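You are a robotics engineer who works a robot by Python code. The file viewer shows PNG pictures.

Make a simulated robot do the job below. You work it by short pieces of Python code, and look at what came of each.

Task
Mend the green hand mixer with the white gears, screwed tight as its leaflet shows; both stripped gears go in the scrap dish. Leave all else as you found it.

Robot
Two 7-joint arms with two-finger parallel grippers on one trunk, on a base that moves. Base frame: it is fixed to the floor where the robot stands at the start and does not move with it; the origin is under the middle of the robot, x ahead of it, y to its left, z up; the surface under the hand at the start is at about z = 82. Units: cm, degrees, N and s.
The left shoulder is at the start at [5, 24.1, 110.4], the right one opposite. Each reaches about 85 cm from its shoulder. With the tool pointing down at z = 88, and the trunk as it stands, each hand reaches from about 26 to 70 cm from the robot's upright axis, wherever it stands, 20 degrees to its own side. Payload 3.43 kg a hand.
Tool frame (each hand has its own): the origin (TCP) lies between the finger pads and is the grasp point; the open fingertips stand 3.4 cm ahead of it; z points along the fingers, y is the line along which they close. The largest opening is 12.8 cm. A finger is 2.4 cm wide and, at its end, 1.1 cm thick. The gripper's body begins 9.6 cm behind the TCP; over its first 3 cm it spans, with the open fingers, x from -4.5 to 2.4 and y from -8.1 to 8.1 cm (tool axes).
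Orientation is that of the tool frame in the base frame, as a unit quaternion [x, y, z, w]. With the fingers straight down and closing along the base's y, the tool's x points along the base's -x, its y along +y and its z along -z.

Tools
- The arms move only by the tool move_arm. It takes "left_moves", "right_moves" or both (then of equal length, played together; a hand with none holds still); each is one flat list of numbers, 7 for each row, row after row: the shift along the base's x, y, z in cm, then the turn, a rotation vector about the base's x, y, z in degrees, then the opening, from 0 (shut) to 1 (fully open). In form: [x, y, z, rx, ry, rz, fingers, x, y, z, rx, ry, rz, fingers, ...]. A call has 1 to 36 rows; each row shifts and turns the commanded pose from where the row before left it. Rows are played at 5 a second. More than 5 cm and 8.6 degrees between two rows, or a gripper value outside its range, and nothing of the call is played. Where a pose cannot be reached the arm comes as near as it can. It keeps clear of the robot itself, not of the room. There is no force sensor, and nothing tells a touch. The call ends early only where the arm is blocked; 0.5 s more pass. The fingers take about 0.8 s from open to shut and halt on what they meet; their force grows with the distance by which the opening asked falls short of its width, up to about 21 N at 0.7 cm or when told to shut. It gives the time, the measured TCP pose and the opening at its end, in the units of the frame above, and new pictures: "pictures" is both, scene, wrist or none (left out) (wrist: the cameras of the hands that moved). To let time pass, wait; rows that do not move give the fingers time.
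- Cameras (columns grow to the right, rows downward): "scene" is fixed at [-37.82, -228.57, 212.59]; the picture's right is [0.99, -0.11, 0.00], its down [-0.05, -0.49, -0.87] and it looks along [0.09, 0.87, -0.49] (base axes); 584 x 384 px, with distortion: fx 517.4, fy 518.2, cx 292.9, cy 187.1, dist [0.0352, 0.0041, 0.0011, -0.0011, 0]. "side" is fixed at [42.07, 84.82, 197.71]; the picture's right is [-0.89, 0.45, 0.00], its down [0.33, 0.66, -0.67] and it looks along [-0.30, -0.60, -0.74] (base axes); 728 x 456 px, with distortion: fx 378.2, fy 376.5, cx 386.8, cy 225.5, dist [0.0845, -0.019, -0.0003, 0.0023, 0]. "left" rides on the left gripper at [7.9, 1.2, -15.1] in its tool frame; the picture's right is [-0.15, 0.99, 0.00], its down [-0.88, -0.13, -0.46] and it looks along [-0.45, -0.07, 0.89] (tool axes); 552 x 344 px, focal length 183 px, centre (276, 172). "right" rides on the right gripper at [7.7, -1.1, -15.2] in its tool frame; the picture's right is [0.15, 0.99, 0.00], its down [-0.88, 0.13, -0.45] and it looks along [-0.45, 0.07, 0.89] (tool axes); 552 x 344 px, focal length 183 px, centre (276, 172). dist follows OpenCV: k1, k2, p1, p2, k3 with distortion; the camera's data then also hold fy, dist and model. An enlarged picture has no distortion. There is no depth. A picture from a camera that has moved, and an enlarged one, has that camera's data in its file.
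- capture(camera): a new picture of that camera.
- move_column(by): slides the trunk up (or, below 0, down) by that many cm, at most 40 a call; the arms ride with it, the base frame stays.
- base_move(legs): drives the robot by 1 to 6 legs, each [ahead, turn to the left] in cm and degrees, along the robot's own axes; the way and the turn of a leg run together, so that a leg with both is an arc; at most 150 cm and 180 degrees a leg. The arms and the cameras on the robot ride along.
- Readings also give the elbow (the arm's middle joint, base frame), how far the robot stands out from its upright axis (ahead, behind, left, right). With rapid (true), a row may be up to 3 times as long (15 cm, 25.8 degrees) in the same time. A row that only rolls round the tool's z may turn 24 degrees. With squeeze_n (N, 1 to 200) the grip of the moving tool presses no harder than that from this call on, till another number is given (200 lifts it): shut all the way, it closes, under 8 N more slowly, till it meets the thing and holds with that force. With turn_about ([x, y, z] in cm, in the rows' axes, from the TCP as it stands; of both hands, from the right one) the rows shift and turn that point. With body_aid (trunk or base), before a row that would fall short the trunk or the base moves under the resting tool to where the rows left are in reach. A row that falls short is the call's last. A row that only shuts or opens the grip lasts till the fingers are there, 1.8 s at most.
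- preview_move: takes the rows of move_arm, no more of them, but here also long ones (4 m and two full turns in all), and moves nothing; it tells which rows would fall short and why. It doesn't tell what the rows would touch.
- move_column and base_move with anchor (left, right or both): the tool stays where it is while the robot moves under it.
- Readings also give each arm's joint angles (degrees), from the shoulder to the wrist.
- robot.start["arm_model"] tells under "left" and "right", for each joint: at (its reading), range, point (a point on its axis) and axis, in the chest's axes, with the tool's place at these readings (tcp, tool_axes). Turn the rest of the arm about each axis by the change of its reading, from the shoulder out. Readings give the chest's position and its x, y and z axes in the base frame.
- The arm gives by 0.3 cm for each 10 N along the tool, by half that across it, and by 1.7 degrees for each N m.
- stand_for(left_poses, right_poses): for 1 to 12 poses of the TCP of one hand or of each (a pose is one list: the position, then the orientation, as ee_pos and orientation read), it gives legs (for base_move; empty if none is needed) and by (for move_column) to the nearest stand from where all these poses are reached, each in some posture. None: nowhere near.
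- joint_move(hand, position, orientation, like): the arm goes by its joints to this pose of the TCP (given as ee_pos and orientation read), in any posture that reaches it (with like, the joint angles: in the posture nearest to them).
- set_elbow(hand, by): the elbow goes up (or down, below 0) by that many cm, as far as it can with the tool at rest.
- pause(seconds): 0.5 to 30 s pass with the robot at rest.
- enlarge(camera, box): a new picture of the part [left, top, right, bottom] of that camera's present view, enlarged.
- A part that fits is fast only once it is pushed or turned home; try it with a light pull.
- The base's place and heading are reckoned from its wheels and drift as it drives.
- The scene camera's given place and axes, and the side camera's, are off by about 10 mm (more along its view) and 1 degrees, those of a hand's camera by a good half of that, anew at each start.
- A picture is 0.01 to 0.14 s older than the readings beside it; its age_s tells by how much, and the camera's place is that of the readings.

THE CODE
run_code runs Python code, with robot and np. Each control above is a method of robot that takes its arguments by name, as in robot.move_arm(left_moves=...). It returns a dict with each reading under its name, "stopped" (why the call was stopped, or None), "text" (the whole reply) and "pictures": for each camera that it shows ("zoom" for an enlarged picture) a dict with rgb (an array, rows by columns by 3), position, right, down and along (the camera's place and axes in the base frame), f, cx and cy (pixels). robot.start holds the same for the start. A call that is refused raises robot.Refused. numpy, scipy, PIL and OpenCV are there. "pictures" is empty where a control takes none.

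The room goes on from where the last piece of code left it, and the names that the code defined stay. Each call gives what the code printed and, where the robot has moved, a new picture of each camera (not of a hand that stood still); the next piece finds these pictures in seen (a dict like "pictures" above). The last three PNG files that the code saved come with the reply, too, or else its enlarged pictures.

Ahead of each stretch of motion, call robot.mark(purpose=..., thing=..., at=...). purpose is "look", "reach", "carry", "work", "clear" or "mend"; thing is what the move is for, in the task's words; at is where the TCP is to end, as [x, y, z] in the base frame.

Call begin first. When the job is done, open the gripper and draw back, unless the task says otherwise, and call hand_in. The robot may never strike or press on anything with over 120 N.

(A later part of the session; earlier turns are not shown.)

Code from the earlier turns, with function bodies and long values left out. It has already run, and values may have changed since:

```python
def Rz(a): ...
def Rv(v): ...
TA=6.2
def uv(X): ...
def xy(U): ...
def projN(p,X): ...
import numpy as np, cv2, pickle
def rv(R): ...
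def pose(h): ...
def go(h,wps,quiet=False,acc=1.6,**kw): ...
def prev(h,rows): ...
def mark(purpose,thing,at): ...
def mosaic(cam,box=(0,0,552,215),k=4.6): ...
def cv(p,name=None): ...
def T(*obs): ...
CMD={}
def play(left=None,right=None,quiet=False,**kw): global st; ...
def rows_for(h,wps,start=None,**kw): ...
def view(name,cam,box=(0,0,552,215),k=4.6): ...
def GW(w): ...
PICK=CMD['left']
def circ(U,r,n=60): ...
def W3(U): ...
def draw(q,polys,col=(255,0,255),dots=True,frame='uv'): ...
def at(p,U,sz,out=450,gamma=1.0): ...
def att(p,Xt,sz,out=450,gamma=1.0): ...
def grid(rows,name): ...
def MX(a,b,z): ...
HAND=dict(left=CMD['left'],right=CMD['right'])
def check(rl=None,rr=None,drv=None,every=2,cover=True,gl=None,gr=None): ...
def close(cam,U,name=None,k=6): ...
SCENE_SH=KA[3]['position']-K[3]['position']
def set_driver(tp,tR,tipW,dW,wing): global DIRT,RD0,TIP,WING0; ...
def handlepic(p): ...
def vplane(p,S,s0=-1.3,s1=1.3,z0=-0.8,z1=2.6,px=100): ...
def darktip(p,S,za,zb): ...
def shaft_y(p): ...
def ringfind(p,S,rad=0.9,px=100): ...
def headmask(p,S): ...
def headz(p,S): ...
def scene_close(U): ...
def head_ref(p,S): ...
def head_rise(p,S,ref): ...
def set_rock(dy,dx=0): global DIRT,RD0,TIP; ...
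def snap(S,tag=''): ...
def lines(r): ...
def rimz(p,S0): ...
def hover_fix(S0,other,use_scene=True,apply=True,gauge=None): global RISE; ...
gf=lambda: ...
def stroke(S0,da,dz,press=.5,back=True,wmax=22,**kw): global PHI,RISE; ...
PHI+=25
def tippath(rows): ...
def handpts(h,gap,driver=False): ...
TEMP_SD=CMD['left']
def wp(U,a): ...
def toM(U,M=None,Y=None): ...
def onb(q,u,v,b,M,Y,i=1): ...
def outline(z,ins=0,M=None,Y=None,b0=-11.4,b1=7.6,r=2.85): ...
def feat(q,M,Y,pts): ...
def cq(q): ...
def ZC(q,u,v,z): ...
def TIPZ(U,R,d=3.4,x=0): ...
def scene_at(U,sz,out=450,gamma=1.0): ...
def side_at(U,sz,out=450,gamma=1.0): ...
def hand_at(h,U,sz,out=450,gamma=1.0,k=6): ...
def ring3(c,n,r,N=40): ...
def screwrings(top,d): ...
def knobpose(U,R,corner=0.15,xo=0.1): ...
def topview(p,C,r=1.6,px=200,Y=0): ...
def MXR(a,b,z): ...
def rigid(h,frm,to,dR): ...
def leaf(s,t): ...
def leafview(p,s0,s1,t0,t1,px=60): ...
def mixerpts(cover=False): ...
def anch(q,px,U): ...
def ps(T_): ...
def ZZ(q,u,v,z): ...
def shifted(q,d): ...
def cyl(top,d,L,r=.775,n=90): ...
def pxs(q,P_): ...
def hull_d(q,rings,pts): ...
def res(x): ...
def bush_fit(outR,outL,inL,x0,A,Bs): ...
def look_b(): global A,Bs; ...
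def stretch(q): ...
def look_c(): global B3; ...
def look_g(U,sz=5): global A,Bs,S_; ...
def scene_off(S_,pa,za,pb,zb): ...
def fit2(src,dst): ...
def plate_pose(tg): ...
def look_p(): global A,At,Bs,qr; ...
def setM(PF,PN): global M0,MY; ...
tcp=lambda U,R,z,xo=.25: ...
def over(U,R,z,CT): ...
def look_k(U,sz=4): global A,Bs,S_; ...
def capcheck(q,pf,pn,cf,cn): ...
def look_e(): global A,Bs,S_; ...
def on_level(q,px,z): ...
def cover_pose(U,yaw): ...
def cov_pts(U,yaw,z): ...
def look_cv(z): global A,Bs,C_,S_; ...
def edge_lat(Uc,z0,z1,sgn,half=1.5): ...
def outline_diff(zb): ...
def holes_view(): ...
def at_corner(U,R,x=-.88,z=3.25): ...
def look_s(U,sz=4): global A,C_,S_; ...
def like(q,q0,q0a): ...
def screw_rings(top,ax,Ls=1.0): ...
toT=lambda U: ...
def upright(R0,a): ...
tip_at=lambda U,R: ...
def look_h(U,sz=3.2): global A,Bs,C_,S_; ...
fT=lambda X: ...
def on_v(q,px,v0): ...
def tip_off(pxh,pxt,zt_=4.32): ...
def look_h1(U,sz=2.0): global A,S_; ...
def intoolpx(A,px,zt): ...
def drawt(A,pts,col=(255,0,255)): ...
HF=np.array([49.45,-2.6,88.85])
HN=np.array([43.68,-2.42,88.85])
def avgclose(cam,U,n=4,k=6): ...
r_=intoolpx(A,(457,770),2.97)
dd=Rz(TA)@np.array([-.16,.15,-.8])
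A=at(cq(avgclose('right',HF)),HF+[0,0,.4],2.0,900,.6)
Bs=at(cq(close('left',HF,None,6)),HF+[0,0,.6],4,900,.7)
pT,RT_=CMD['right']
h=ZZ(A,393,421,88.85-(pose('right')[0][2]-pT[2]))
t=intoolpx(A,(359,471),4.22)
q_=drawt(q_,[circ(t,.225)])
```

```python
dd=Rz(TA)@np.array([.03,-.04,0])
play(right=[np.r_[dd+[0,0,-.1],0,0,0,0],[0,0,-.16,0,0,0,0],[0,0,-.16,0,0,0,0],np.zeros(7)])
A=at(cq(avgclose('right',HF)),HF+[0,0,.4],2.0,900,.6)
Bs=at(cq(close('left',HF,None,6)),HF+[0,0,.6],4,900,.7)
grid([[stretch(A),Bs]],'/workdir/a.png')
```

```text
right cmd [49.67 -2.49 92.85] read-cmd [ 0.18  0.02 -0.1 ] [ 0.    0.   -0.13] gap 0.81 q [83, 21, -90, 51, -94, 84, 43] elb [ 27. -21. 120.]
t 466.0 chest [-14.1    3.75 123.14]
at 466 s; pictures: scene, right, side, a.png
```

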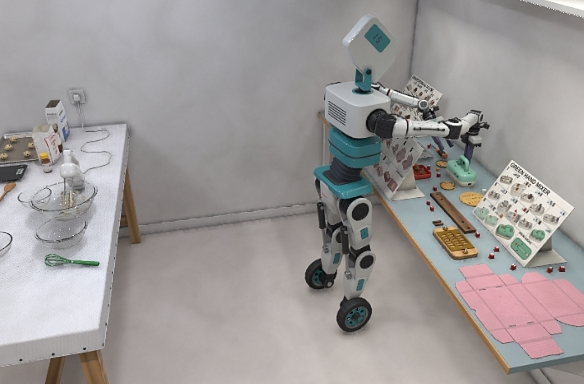

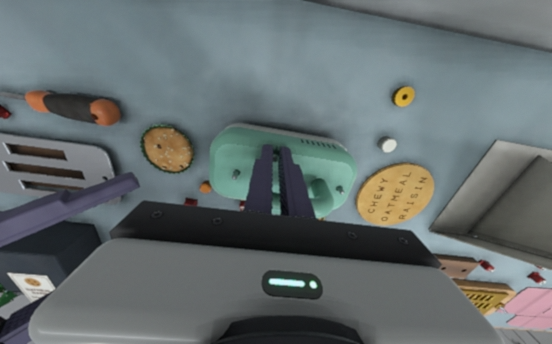

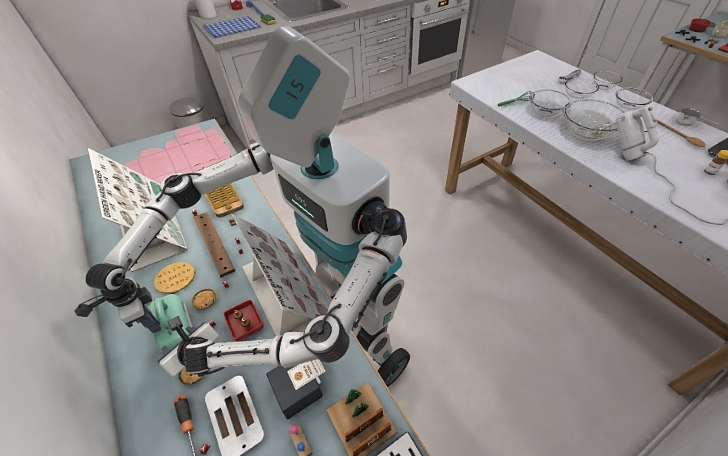

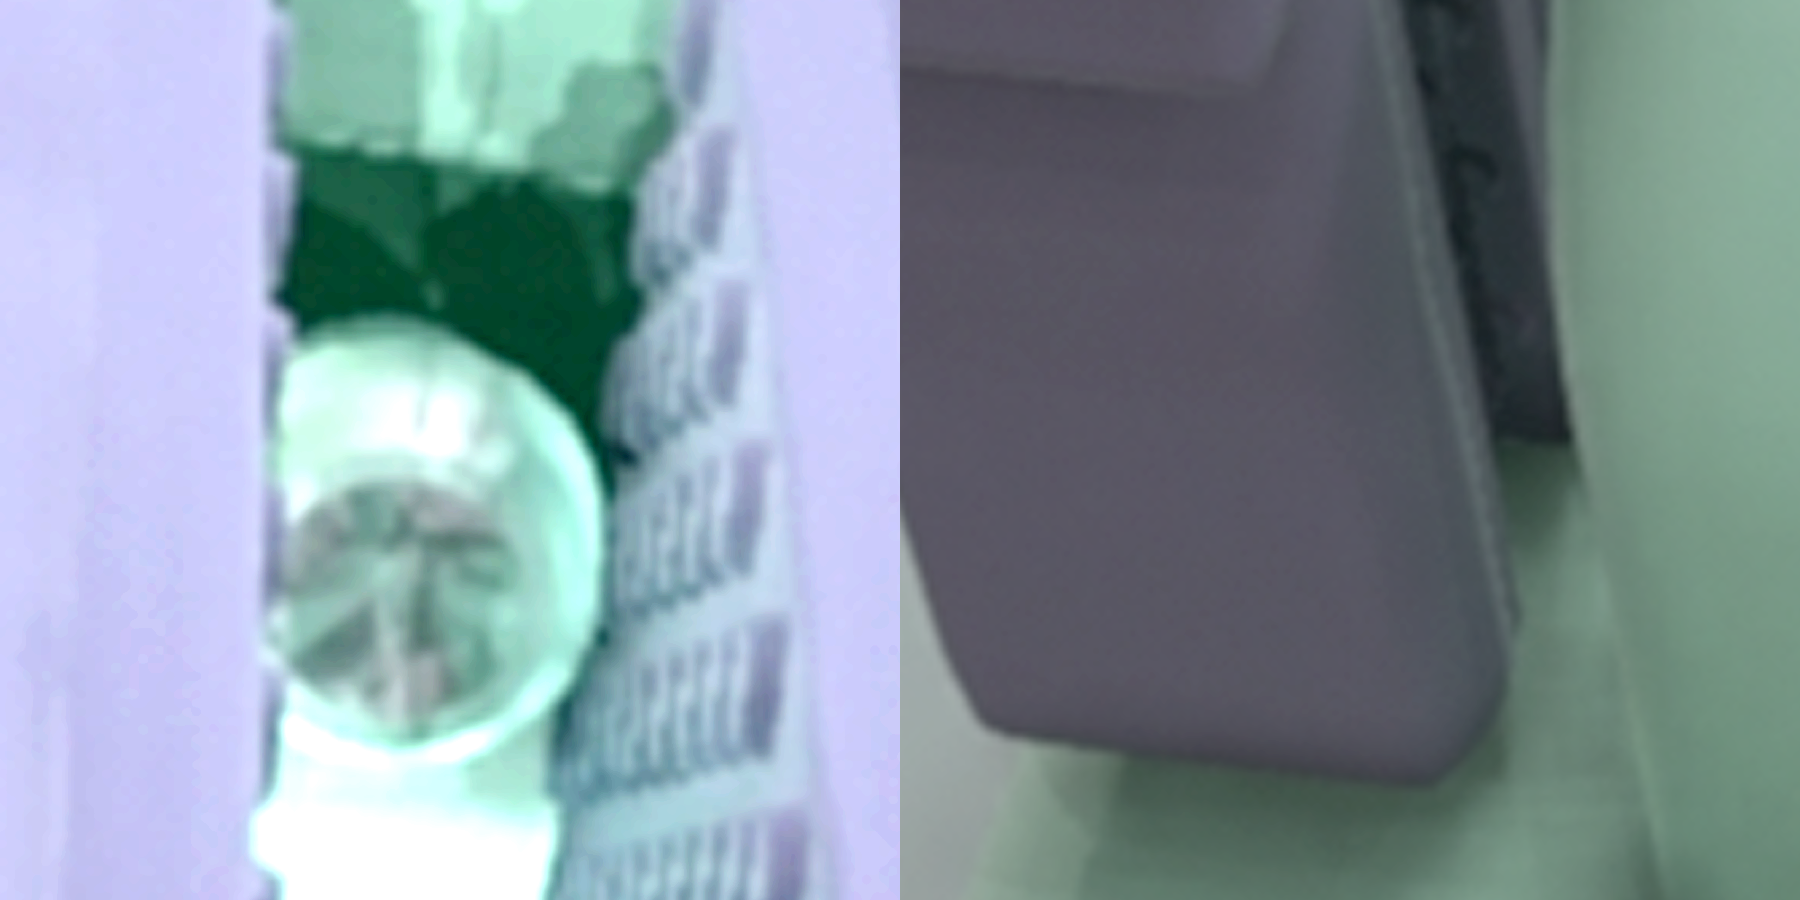

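```python
play(right=[[0,0,-.14,0,0,0,0],np.zeros(7),np.zeros(7)])
p,R=CMD['right']
dzr=pose('right')[0][2]-p[2]
mark('clear','second screw',p+[0,0,2.6])
g=GW(1.9)
up=max(0,dzr+.0)
play(right=([[0,0,up,0,0,0,0]] if up>.06 else [])+[[0,0,0,0,0,0,g],[0,0,0,0,0,0,g]],quiet=True)
go('right',[dict(p=CMD['right'][0]+[0,0,.8],v=.6),dict(p=xy(uv(CMD['right'][0])+[.3,0,3.2]),v=1.5)])
look_h(HF)
```

```text
right cmd [49.67 -2.49 92.71] read-cmd [0.17 0.01 0.04] [ 0.11 -0.01 -0.01] gap 0.8 q [83, 21, -90, 51, -94, 84, 43] elb [ 27. -21. 120.]
t 466.7 chest [-14.13   3.75 123.15] 
right cmd [49.97 -2.49 95.91] read-cmd [ 0.01 -0.09 -0.08] [ 0.11 -0.01 -0.01] gap 1.93 q [86, 21, -89, 52, -93, 87, 43] elb [ 27. -21. 121.]
t 469.0 chest [-14.11   3.75 123.14]
at 469 s; pictures: scene, right, side, a.png
```

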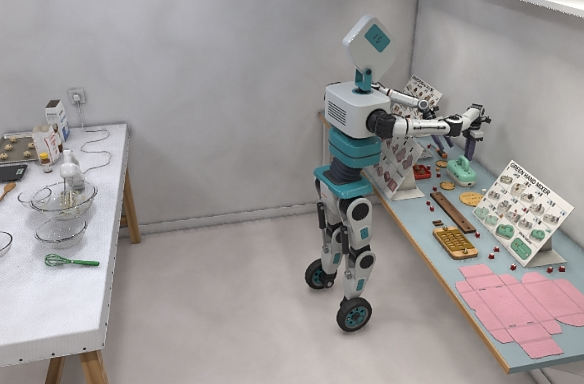

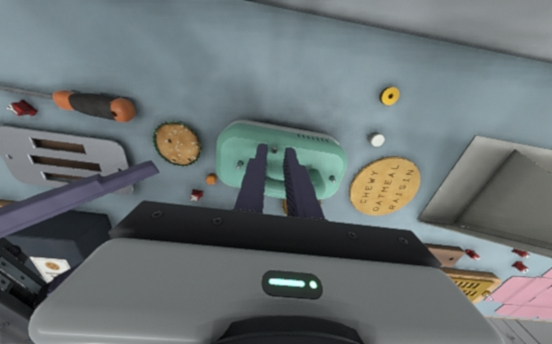

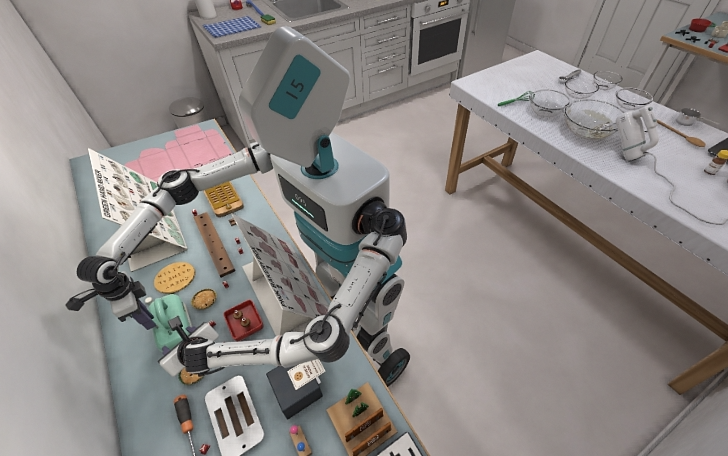

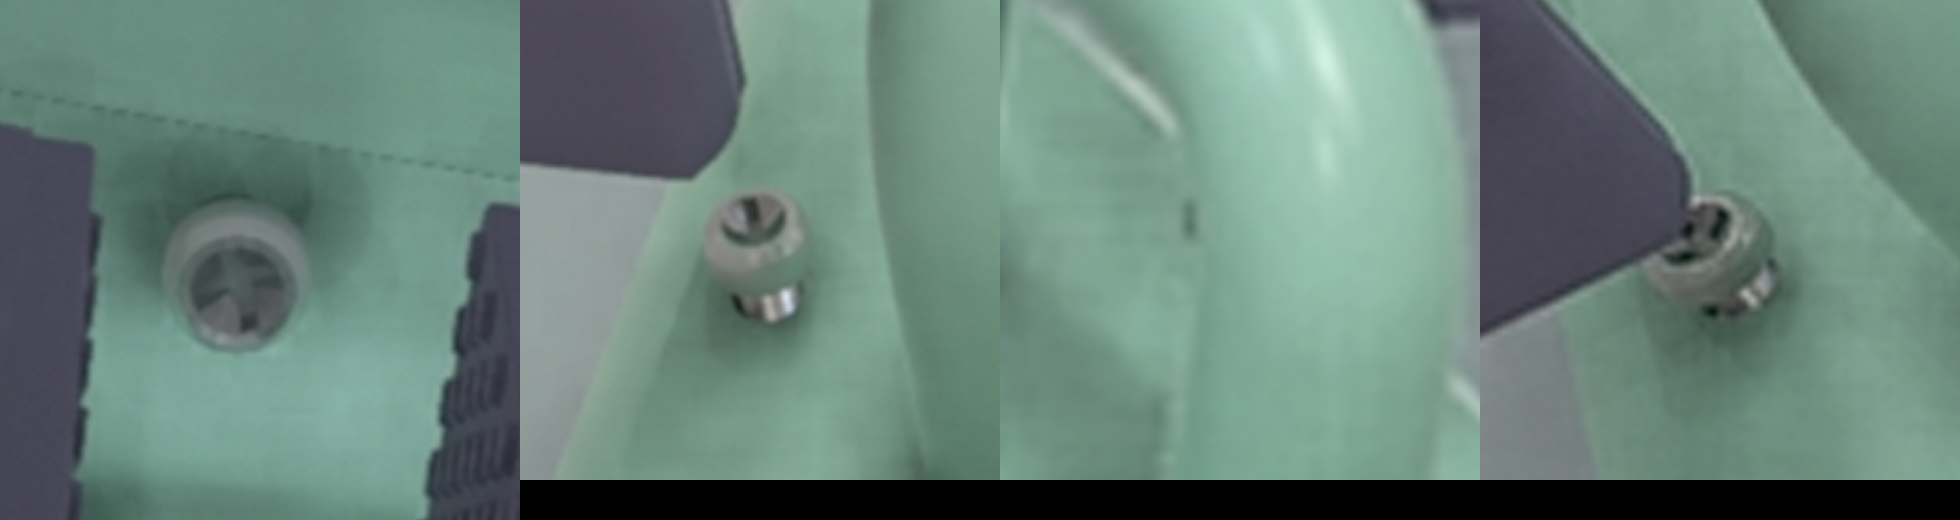

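```python
def topview(p,S,r=.6,px=400):
    g=np.arange(-r,r,1/px); B_,A_=np.meshgrid(-g,-g); X=W3(np.stack([S[0]+A_,S[1]+B_,np.full_like(A_,S[2])],-1)); a,b=projN(cv(p),X)
    return {'rgb':cv2.remap(p['rgb'],(a-.5).astype(np.float32),(b-.5).astype(np.float32),cv2.INTER_CUBIC)}   # up=+u, left=+v
pr=avgclose('right',HF); pl=avgclose('left',(HF+HN)/2,k=6)
Ar=at(pr,HF+[0,0,.6],2.2,600,.7); Lf=at(pl,HF+[0,0,.5],2.2,600,.8); Ln=at(pl,HN+[0,0,.5],2.2,600,.8)
grid([[stretch(Ar),Lf,Ln]],'/workdir/a.png')
pw=view('Lcov','left',(150,60,400,230),4); grid([[at(pw,MX(0,3,88.85),16,1000,.9)]],'/workdir/b.png')
print(TEMP_SD, HAND, PICK, WING0, PHI, TIP, DIRT)
```

```text
(array([76.16, 29.79, 86.54]), array([[ 0.07, -0.95,  0.32],
       [-0.99, -0.1 , -0.07],
       [ 0.1 , -0.31, -0.95]])) {'left': (array([ 65.68,  14.65, 111.57]), array([[-0.  , -0.93,  0.36],
       [-0.  , -0.36, -0.93],
       [ 1.  , -0.  , -0.  ]])), 'right': (array([ 66.79,  11.76, 114.67]), array([[ 0.93,  0.36,  0.  ],
       [ 0.36, -0.93,  0.  ],
       [ 0.  , -0.  , -1.  ]]))} (array([87.69, 22.62, 86.46]), array([[ 0.07, -0.95,  0.32],
       [-0.99, -0.1 , -0.07],
       [ 0.1 , -0.31, -0.95]])) 10.0 -51.0 [-0.47 -0.15 18.89] [-0.02 -0.01  1.  ]
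at 469 s; pictures: a.png, b.png
```

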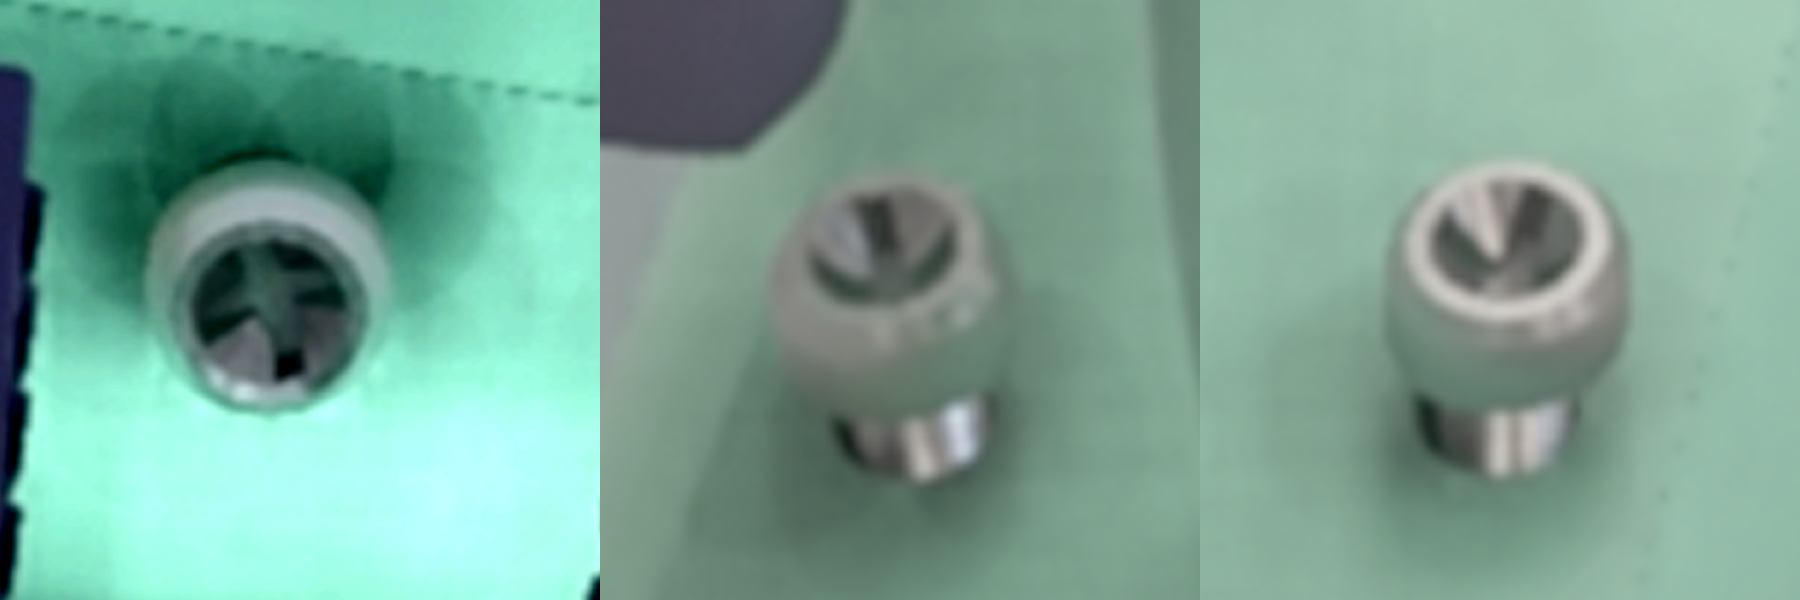

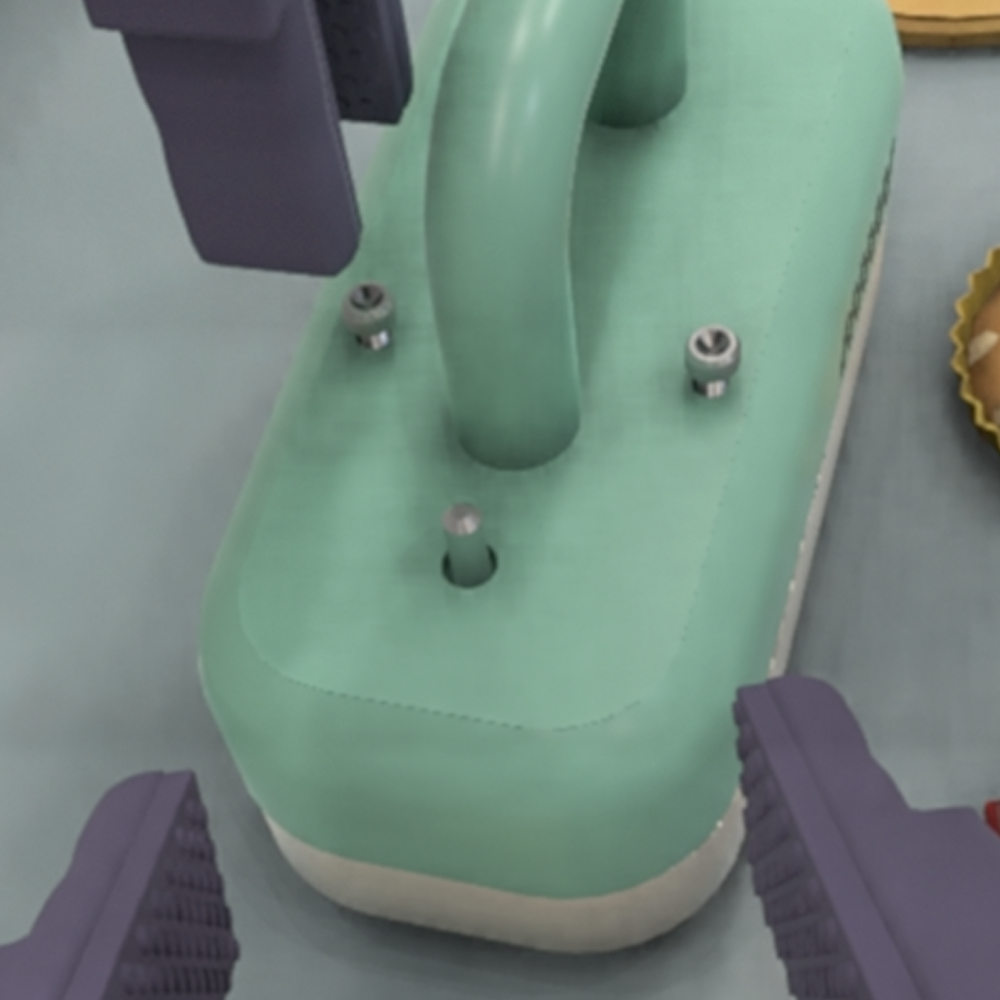

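```python
Pw=at(pw,MX(0,3,88.85),16,1000,.9)
for px in [(240,600),(290,680),(420,708),(550,730),(640,703),(700,570),(470,565),(517,420)]:
    U=ZZ(Pw,*px,88.85); print(px,U.round(2),np.round(toM(U),2))
X,e=T((Ar,272,318),(Lf,885-600,243)); print('far ring',X.round(2),e)
print('near ring @89.75',ZZ(Ln,1507-1200,238,89.75), 'far ring',ZZ(Lf,285,243,89.75),ZZ(Ar,272,318,89.75))
SF=ZZ(Ar,272,318,89.75)
tv=topview(pr,SF-[0,0,.12]); grid([[stretch(tv)]],'/workdir/a.png')
```

```text
(240, 600) [50.54  2.1  88.85] [ 3.98  4.73 88.85]
(290, 680) [49.31  3.38 88.85] [ 2.72  5.98 88.85]
(420, 708) [47.17  3.5  88.85] [ 0.58  6.05 88.85]
(550, 730) [45.12  3.51 88.85] [-1.47  6.01 88.85]
(640, 703) [43.9   2.81 88.85] [-2.67  5.28 88.85]
(700, 570) [43.52  0.3  88.85] [-2.99  2.77 88.85]
(470, 565) [47.08  0.83 88.85] [ 0.55  3.37 88.85]
(517, 420) [47.04 -2.06 88.85] [ 0.58  0.49 88.85]
far ring [49.44 -2.51 89.7 ] [0.026, 0.026]
near ring @89.75 [44.08 -3.3  89.75] far ring [49.83 -3.4  89.75] [49.77 -2.35 89.75]
at 469 s; pictures: a.png
```

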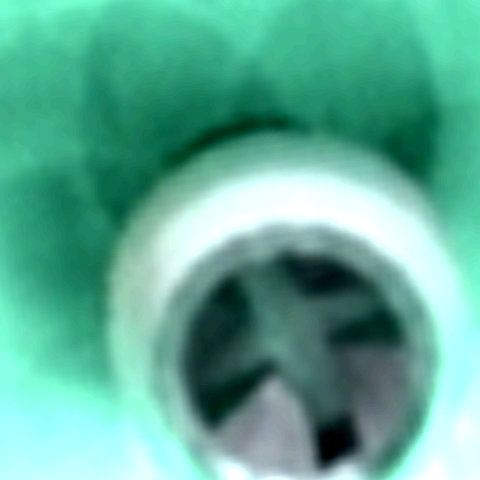

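```python
for px in [(240,600),(290,680),(420,708),(550,730),(640,703),(700,570),(470,565),(517,420)]:
    U=ZZ(cv(Pw),*px,88.85); print(px,U.round(2),np.round(toM(U),2))
print('near ring @89.7',ZZ(cv(Ln),1507-1200,238,89.7), 'far ring',ZZ(cv(Lf),285,243,89.7),ZZ(cv(Ar),272,318,89.7))
SF=np.array([49.44,-2.51,89.7])
tv=topview(pr,SF-[0,0,.0]); tv2=topview(pr,SF-[0,0,.25])
def spokes(q,ang,n=4):
    im=q['rgb'].copy(); c=im.shape[0]/2
    for k in range(n):
        a=np.radians(ang+k*360/n); 
        for r in range(20,230,12): cv2.circle(im,(int(c-r*np.sin(a)),int(c-r*np.cos(a))),1,(255,0,255),-1)
    return {'rgb':im}
grid([[spokes(stretch(tv),20),spokes(stretch(tv2),20)]],'/workdir/a.png')
```

```text
(240, 600) [50.18  3.01 88.85] [ 3.6   5.63 88.85]
(290, 680) [48.95  4.3  88.85] [ 2.34  6.89 88.85]
(420, 708) [46.81  4.43 88.85] [ 0.19  6.98 88.85]
(550, 730) [44.75  4.46 88.85] [-1.86  6.96 88.85]
(640, 703) [43.52  3.76 88.85] [-3.07  6.23 88.85]
(700, 570) [43.11  1.26 88.85] [-3.42  3.72 88.85]
(470, 565) [46.69  1.76 88.85] [ 0.14  4.3  88.85]
(517, 420) [46.63 -1.13 88.85] [ 0.14  1.41 88.85]
near ring @89.7 [43.65 -2.39 89.7 ] far ring [49.43 -2.54 89.7 ] [49.46 -2.49 89.7 ]
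at 469 s; pictures: a.png
```

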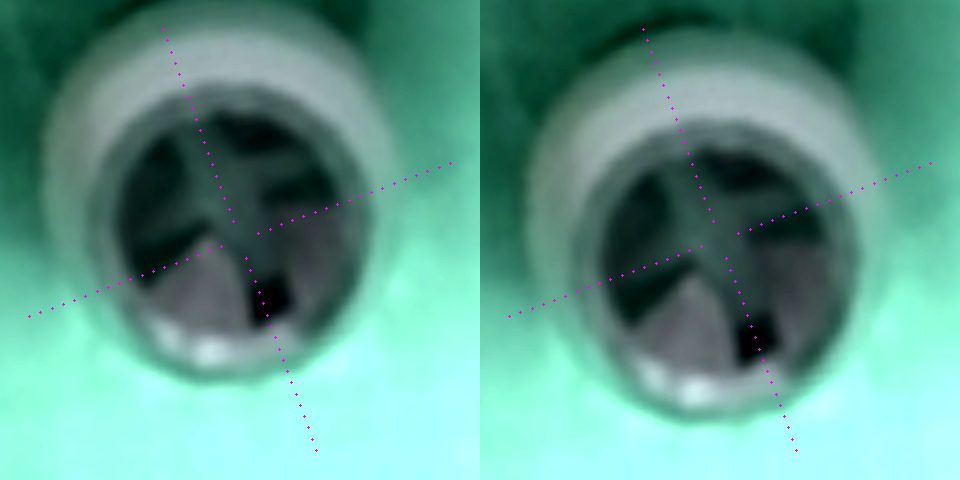

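```python
G0=np.array([50.3,24.3,83.7])
pR=view('sdR','right',(0,60,170,150),4.6); pS=view('sdS','side',(150,375,230,456),6)
qR=at(pR,G0+[0,3,0],22,900,.9); qS=at(pS,G0+[0,3,0],22,900,.9)
pT,RT_=TEMP_SD
pts=[[uv(pT+RT_@np.array([x,0,2.9])) for x in np.linspace(-14,5,39)],[uv(pT+RT_@np.array([0,y,2.9])) for y in np.linspace(-2.1,2.1,12)]]
grid([[draw(qR,pts),draw(qS,pts)]],'/workdir/a.png')
print(uv(pT),(Rz(-TA)@RT_).round(2)); print((Rz(-TA)@HAND['left'][1]).round(2))
```

```text
[49.41 24.6  86.54] [[-0.03 -0.95  0.31]
 [-0.99  0.   -0.1 ]
 [ 0.1  -0.31 -0.95]]
[[-0.   -0.97  0.26]
 [-0.   -0.26 -0.97]
 [ 1.   -0.   -0.  ]]
at 469 s; pictures: a.png
```

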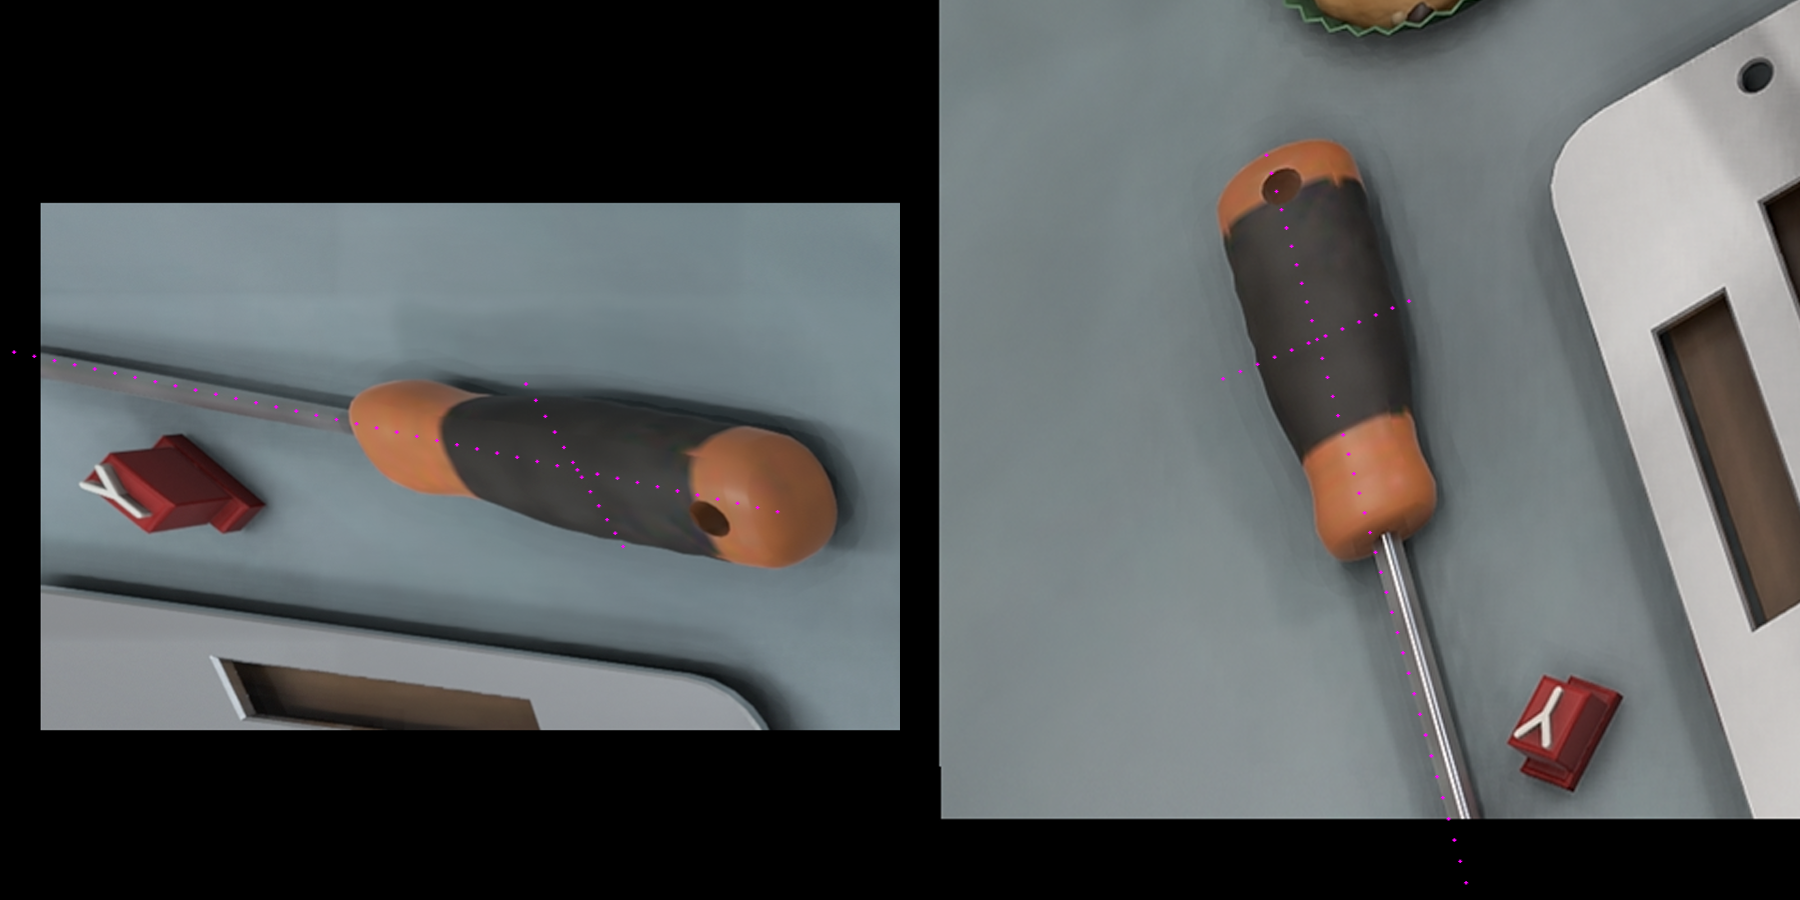

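```python
pT,RT_=TEMP_SD
pre=pT-3.8*RT_[:,2]
rl=rows_for('left',[dict(p=xy([46,20,96]),R=Rv(rv(RT_@CMD['left'][1].T)*.75)@CMD['left'][1],g=GW(4.4)),dict(p=pre,R=RT_,v=3)])
pH,RH=HAND['right']; pw_=pH+[0,0,8.7]
rr=rows_for('right',[dict(p=CMD['right'][0]+[0,0,6]+Rz(TA)@[.3,0,0]),dict(p=pw_,R=RH,g=GW(4.3))])
print(len(rl),len(rr)); q=check(rl,rr,every=2); prev('left',rl); prev('right',rr)
```

```text
9 10
0 L [43. 12. 96.] R [50. -2. 97.] L-R 9.6 leaflets 10.7 9.2 mixer 5.9 1.3 q7 124 43
2 L [44. 15. 96.] R [ 49.  -2. 104.] L-R 10.4 leaflets 12.4 11.2 mixer 7.9 5.7 q7 125 44
4 L [46. 19. 96.] R [ 46.   1. 110.] L-R 7.9 leaflets 13.6 13.0 mixer 11.5 12.1 q7 125 48
6 L [47. 23. 93.] R [ 42.   5. 117.] L-R 7.3 leaflets 12.7 14.6 mixer 15.5 19.2 q7 121 50
8 L [48. 25. 90.] R [ 39.   7. 122.] L-R 11.5 leaflets 11.5 16.0 mixer 18.3 25.5 q7 118 50
9 L [48. 25. 90.] R [ 38.   8. 123.] L-R 12.3 leaflets 11.5 16.3 mixer 18.3 26.7 q7 118 50
every row is in reach
every row is in reach
at 469 s; pictures: scene, side
```

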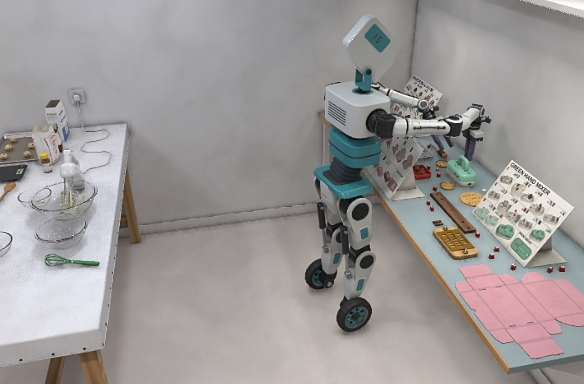

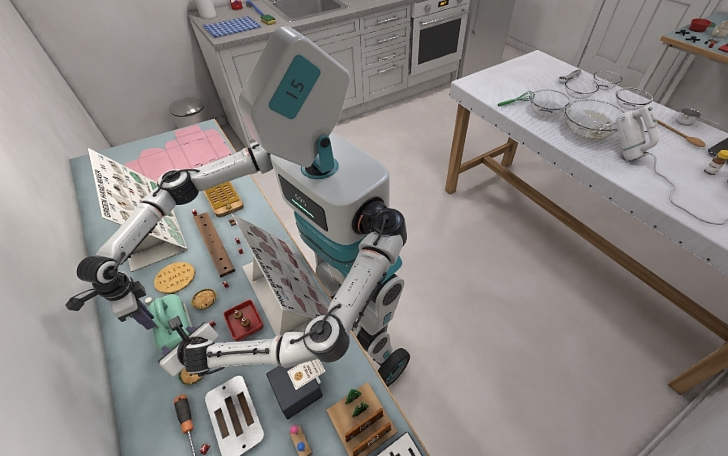

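```python
mark('reach','screwdriver',pT)
play(left=rl,right=rr,squeeze_n=200)
pL=view('sdL','left',(170,90,400,260),4.6)
qL=at(cq(pL),G0+[0,1.5,0],16,1000,.8)
grid([[draw(qL,pts)]],'/workdir/a.png')
```

```text
left cmd [48.24 25.   90.14] read-cmd [0.01 0.12 0.07] [0.02 0.21 0.13] gap 4.4 q [90, 11, -115, 52, 102, -52, 118] elb [ 15.  39. 122.]
right cmd [ 38.15   7.68 123.37] read-cmd [ 0.08  0.1  -0.02] [-0.06  0.08  0.32] gap 4.33 q [117, 10, -90, 57, -69, 108, 47] elb [ 23. -17. 137.]
t 472.0 chest [-14.11   3.76 123.14]
at 472 s; pictures: scene, right, left, side, a.png
```

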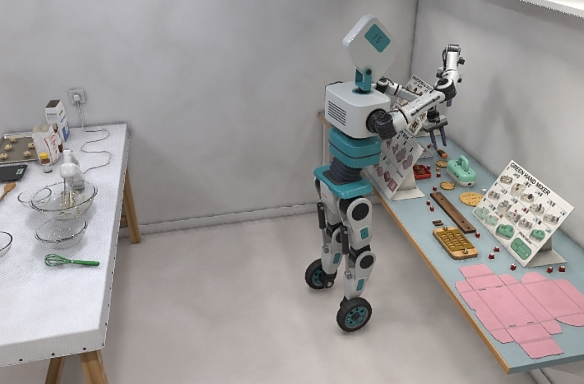

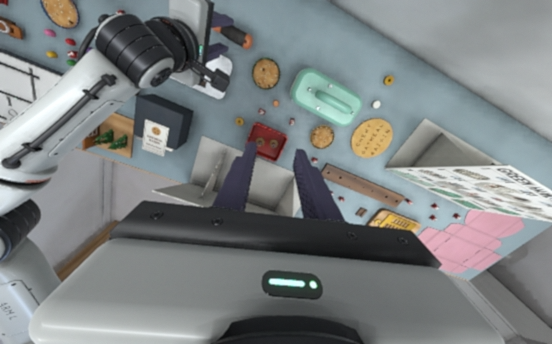

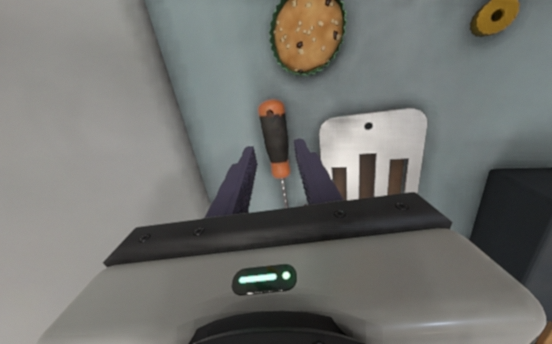

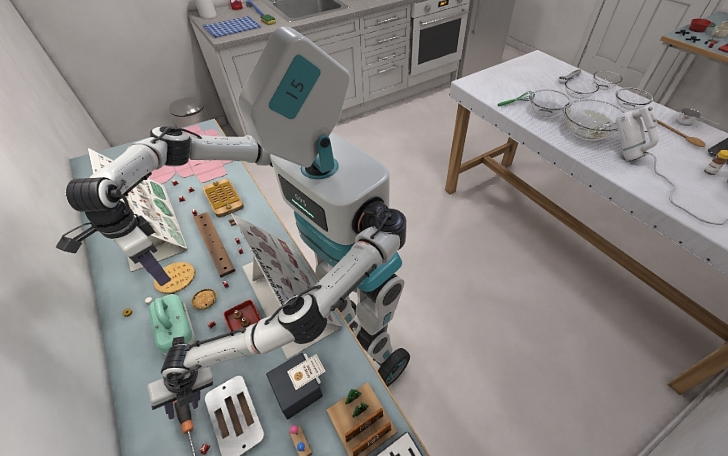

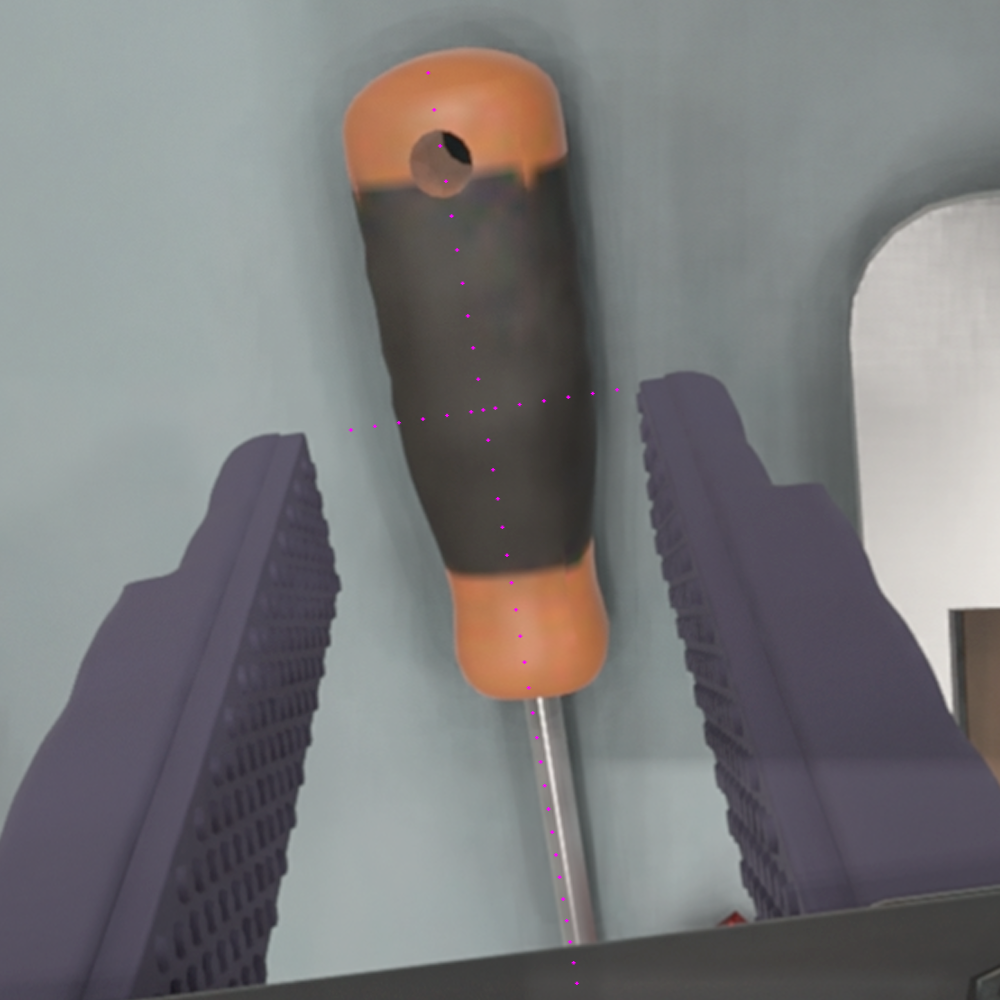

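```python
pg=pT+Rz(TA)@np.array([-.2,0,.03])
mark('reach','screwdriver',pg)
rl=rows_for('left',[dict(p=pg-1.5*RT_[:,2],v=2),dict(p=pg,v=1)])
play(left=np.vstack([rl,np.r_[np.zeros(6),0]]))
pL=view('sdL','left',(170,60,400,260),4.6)
qL=att(pL,[0,0,2.9],16,1000,.8)
grid([[draw(qL,[[(x,0,2.9) for x in np.linspace(-14,5,39)],[(0,y,2.9) for y in np.linspace(-2.1,2.1,12)]],frame='tool')]],'/workdir/a.png')
```

```text
left cmd [49.21 24.6  86.57] read-cmd [-0.12  0.07 -0.04] [-0.14  0.22  0.1 ] gap 3.2 q [84, 6, -113, 42, 102, -51, 113] elb [ 15.  36. 119.]
t 474.3 chest [-14.11   3.75 123.14]
at 474 s; pictures: scene, left, side, a.png
```

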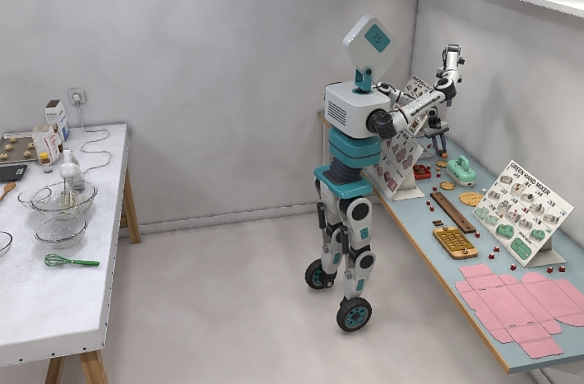

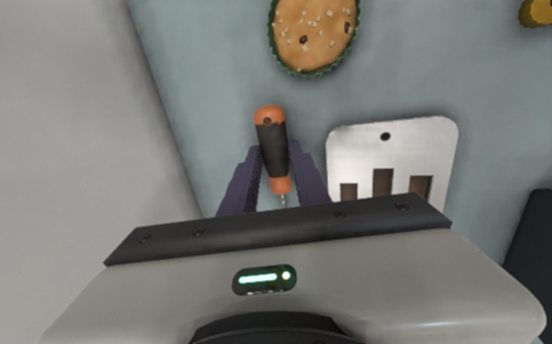

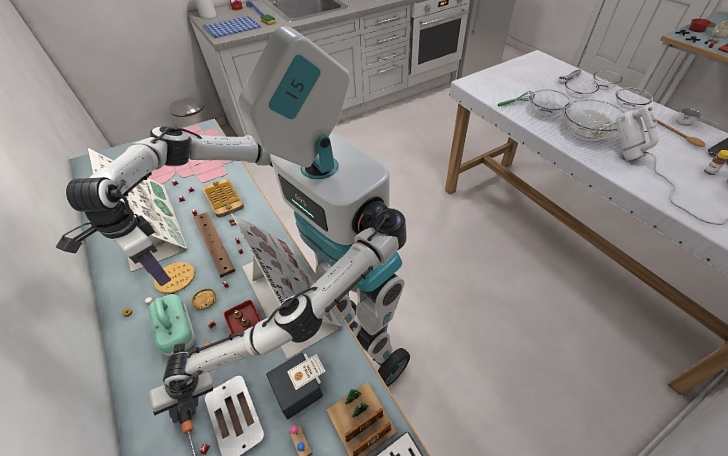

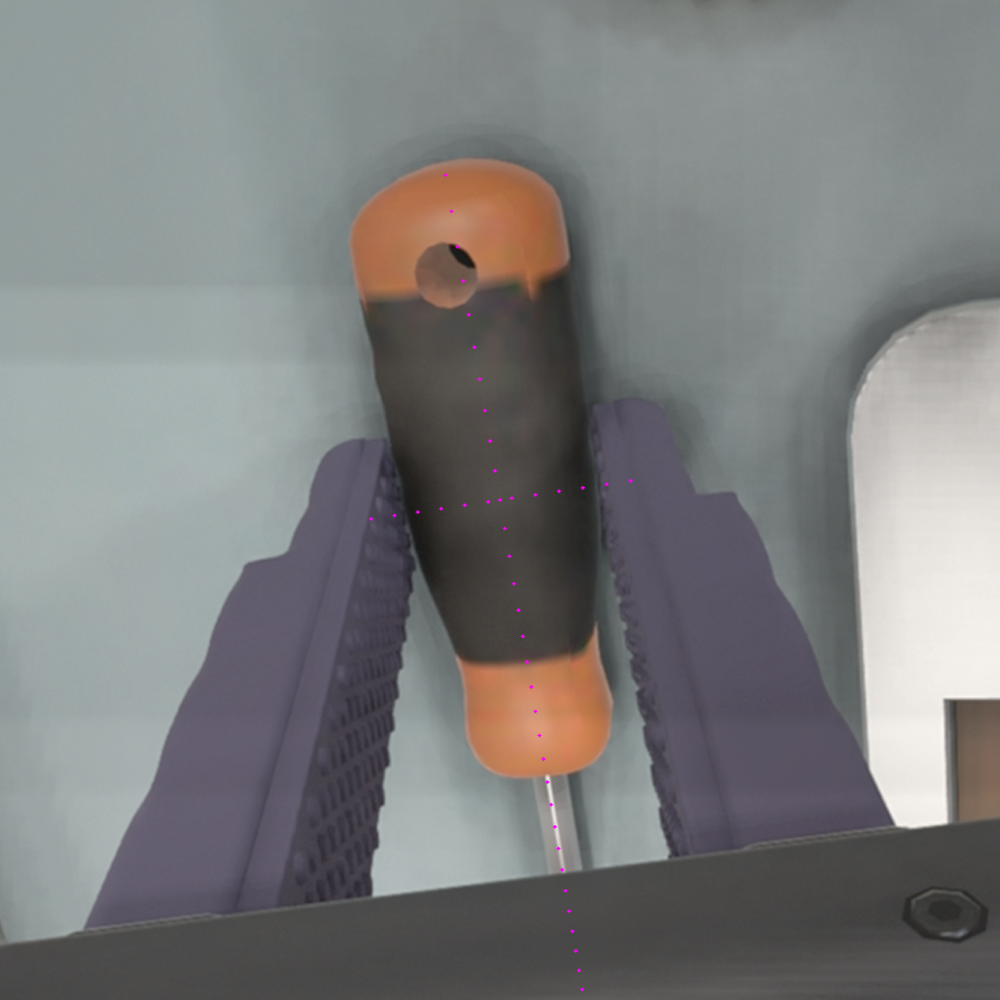

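```python
LGRAB=CMD['left']
pHL,RHL=HAND['left']; Rl=CMD['left'][1]; dv_=rv(RHL@Rl.T); print(np.linalg.norm(dv_))
rl=rows_for('left',[dict(p=CMD['left'][0]+[0,0,5.5],v=3,b=2),dict(p=xy([43,19,104]),R=Rv(dv_*.5)@Rl),dict(p=pHL,R=RHL)])
q=check(rl,None,every=2,gl=3.2); prev('left',rl)
p_,R_=CMD['left']
for i,r in enumerate(rl):
    p_=p_+r[:3]; R_=Rv(r[3:6])@R_
    if i%2==0 or i==len(rl)-1: print(i,'tip',uv(p_+R_@[-15.6,0,2.9]).round(1),'end',uv(p_+R_@[4.9,0,2.9]).round(1))
```

```text
84.31224545579948
0 L [49. 25. 88.] R [ 38.   8. 123.] L-R 13.0 leaflets 9.5 17.5 mixer 16.0 26.7 q7 114 48
2 L [49. 24. 93.] R [ 38.   8. 123.] L-R 9.9 leaflets 12.5 17.5 mixer 17.5 26.7 q7 116 48
4 L [47. 22. 97.] R [ 38.   8. 123.] L-R 8.5 leaflets 15.1 17.5 mixer 15.3 26.7 q7 114 48
6 L [ 44.  20. 101.] R [ 38.   8. 123.] L-R 8.9 leaflets 16.6 17.5 mixer 15.3 26.7 q7 111 48
8 L [ 42.  18. 105.] R [ 38.   8. 123.] L-R 10.6 leaflets 16.1 17.5 mixer 16.4 26.7 q7 107 48
10 L [ 40.  15. 108.] R [ 38.   8. 123.] L-R 11.7 leaflets 13.9 17.5 mixer 17.7 26.7 q7 103 48
12 L [ 38.  12. 110.] R [ 38.   8. 123.] L-R 8.5 leaflets 11.8 17.5 mixer 18.3 26.7 q7 98 48
14 L [ 37.  11. 112.] R [ 38.   8. 123.] L-R 7.1 leaflets 10.5 17.5 mixer 19.0 26.7 q7 95 48
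every row is in reach
0 tip [50.6 39.8 83.4] end [49.9 19.4 85.5]
2 tip [50.2 39.3 87.8] end [49.5 19.  90.7]
4 tip [48.  35.5 88.4] end [47.3 16.7 96.4]
6 tip [45.8 30.9 89.4] end [ 45.1  14.7 102.1]
8 tip [43.5 25.2 90.8] end [ 43.   12.8 107.2]
10 tip [41.3 18.3 92.1] end [ 41.   10.6 111.1]
12 tip [39.2 11.4 94.4] end [ 39.1   8.7 114.7]
14 tip [38.1  7.9 96. ] end [ 38.1   7.9 116.5]
at 474 s; pictures: scene, side
```

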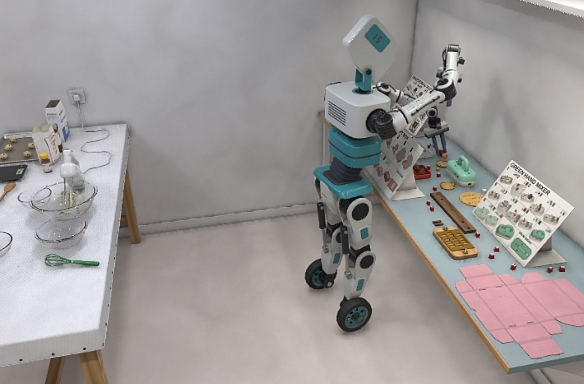

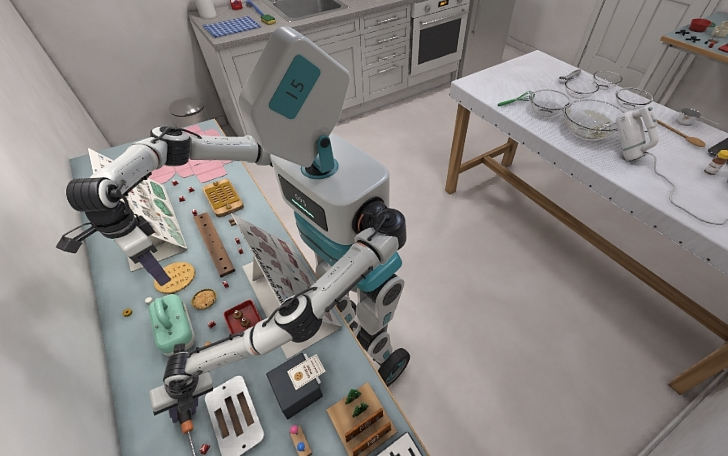

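```python
mark('carry','screwdriver',pHL)
play(left=rl)
Gh=uv(pHL+RHL@[0,0,2.9])
pL=view('hoL','left',(170,40,400,260),4.6); pRr=view('hoR','right',(180,80,380,230),4.6)
axis=[Gh+[0,0,z] for z in np.linspace(-15.6,4.9,42)]
qs=[at(cq(pL),Gh+[0,0,1],14,640,.8),at(cq(pRr),Gh+[0,0,2],10,640,.8)]
sc=mosaic('scene',(400,90,480,175),6); sc['position']=sc['position']+SCENE_SH
sd=mosaic('side',(120,230,260,350),6)
grid([[draw(q,[axis]) for q in qs],[draw(at(sc,Gh+[0,0,-5],26,640,.8),[axis]),draw(at(sd,Gh+[0,0,-5],26,640,.8),[axis])]],'/workdir/a.png')
```

```text
left cmd [ 37.35  10.68 111.57] read-cmd [-0.15  0.01 -0.22] [-0.33 -0.11  0.01] gap 3.2 q [55, 32, -59, 86, 143, -44, 100] elb [  5.  48. 109.]
t 477.8 chest [-14.1    3.75 123.17]
at 478 s; pictures: scene, left, side, a.png
```

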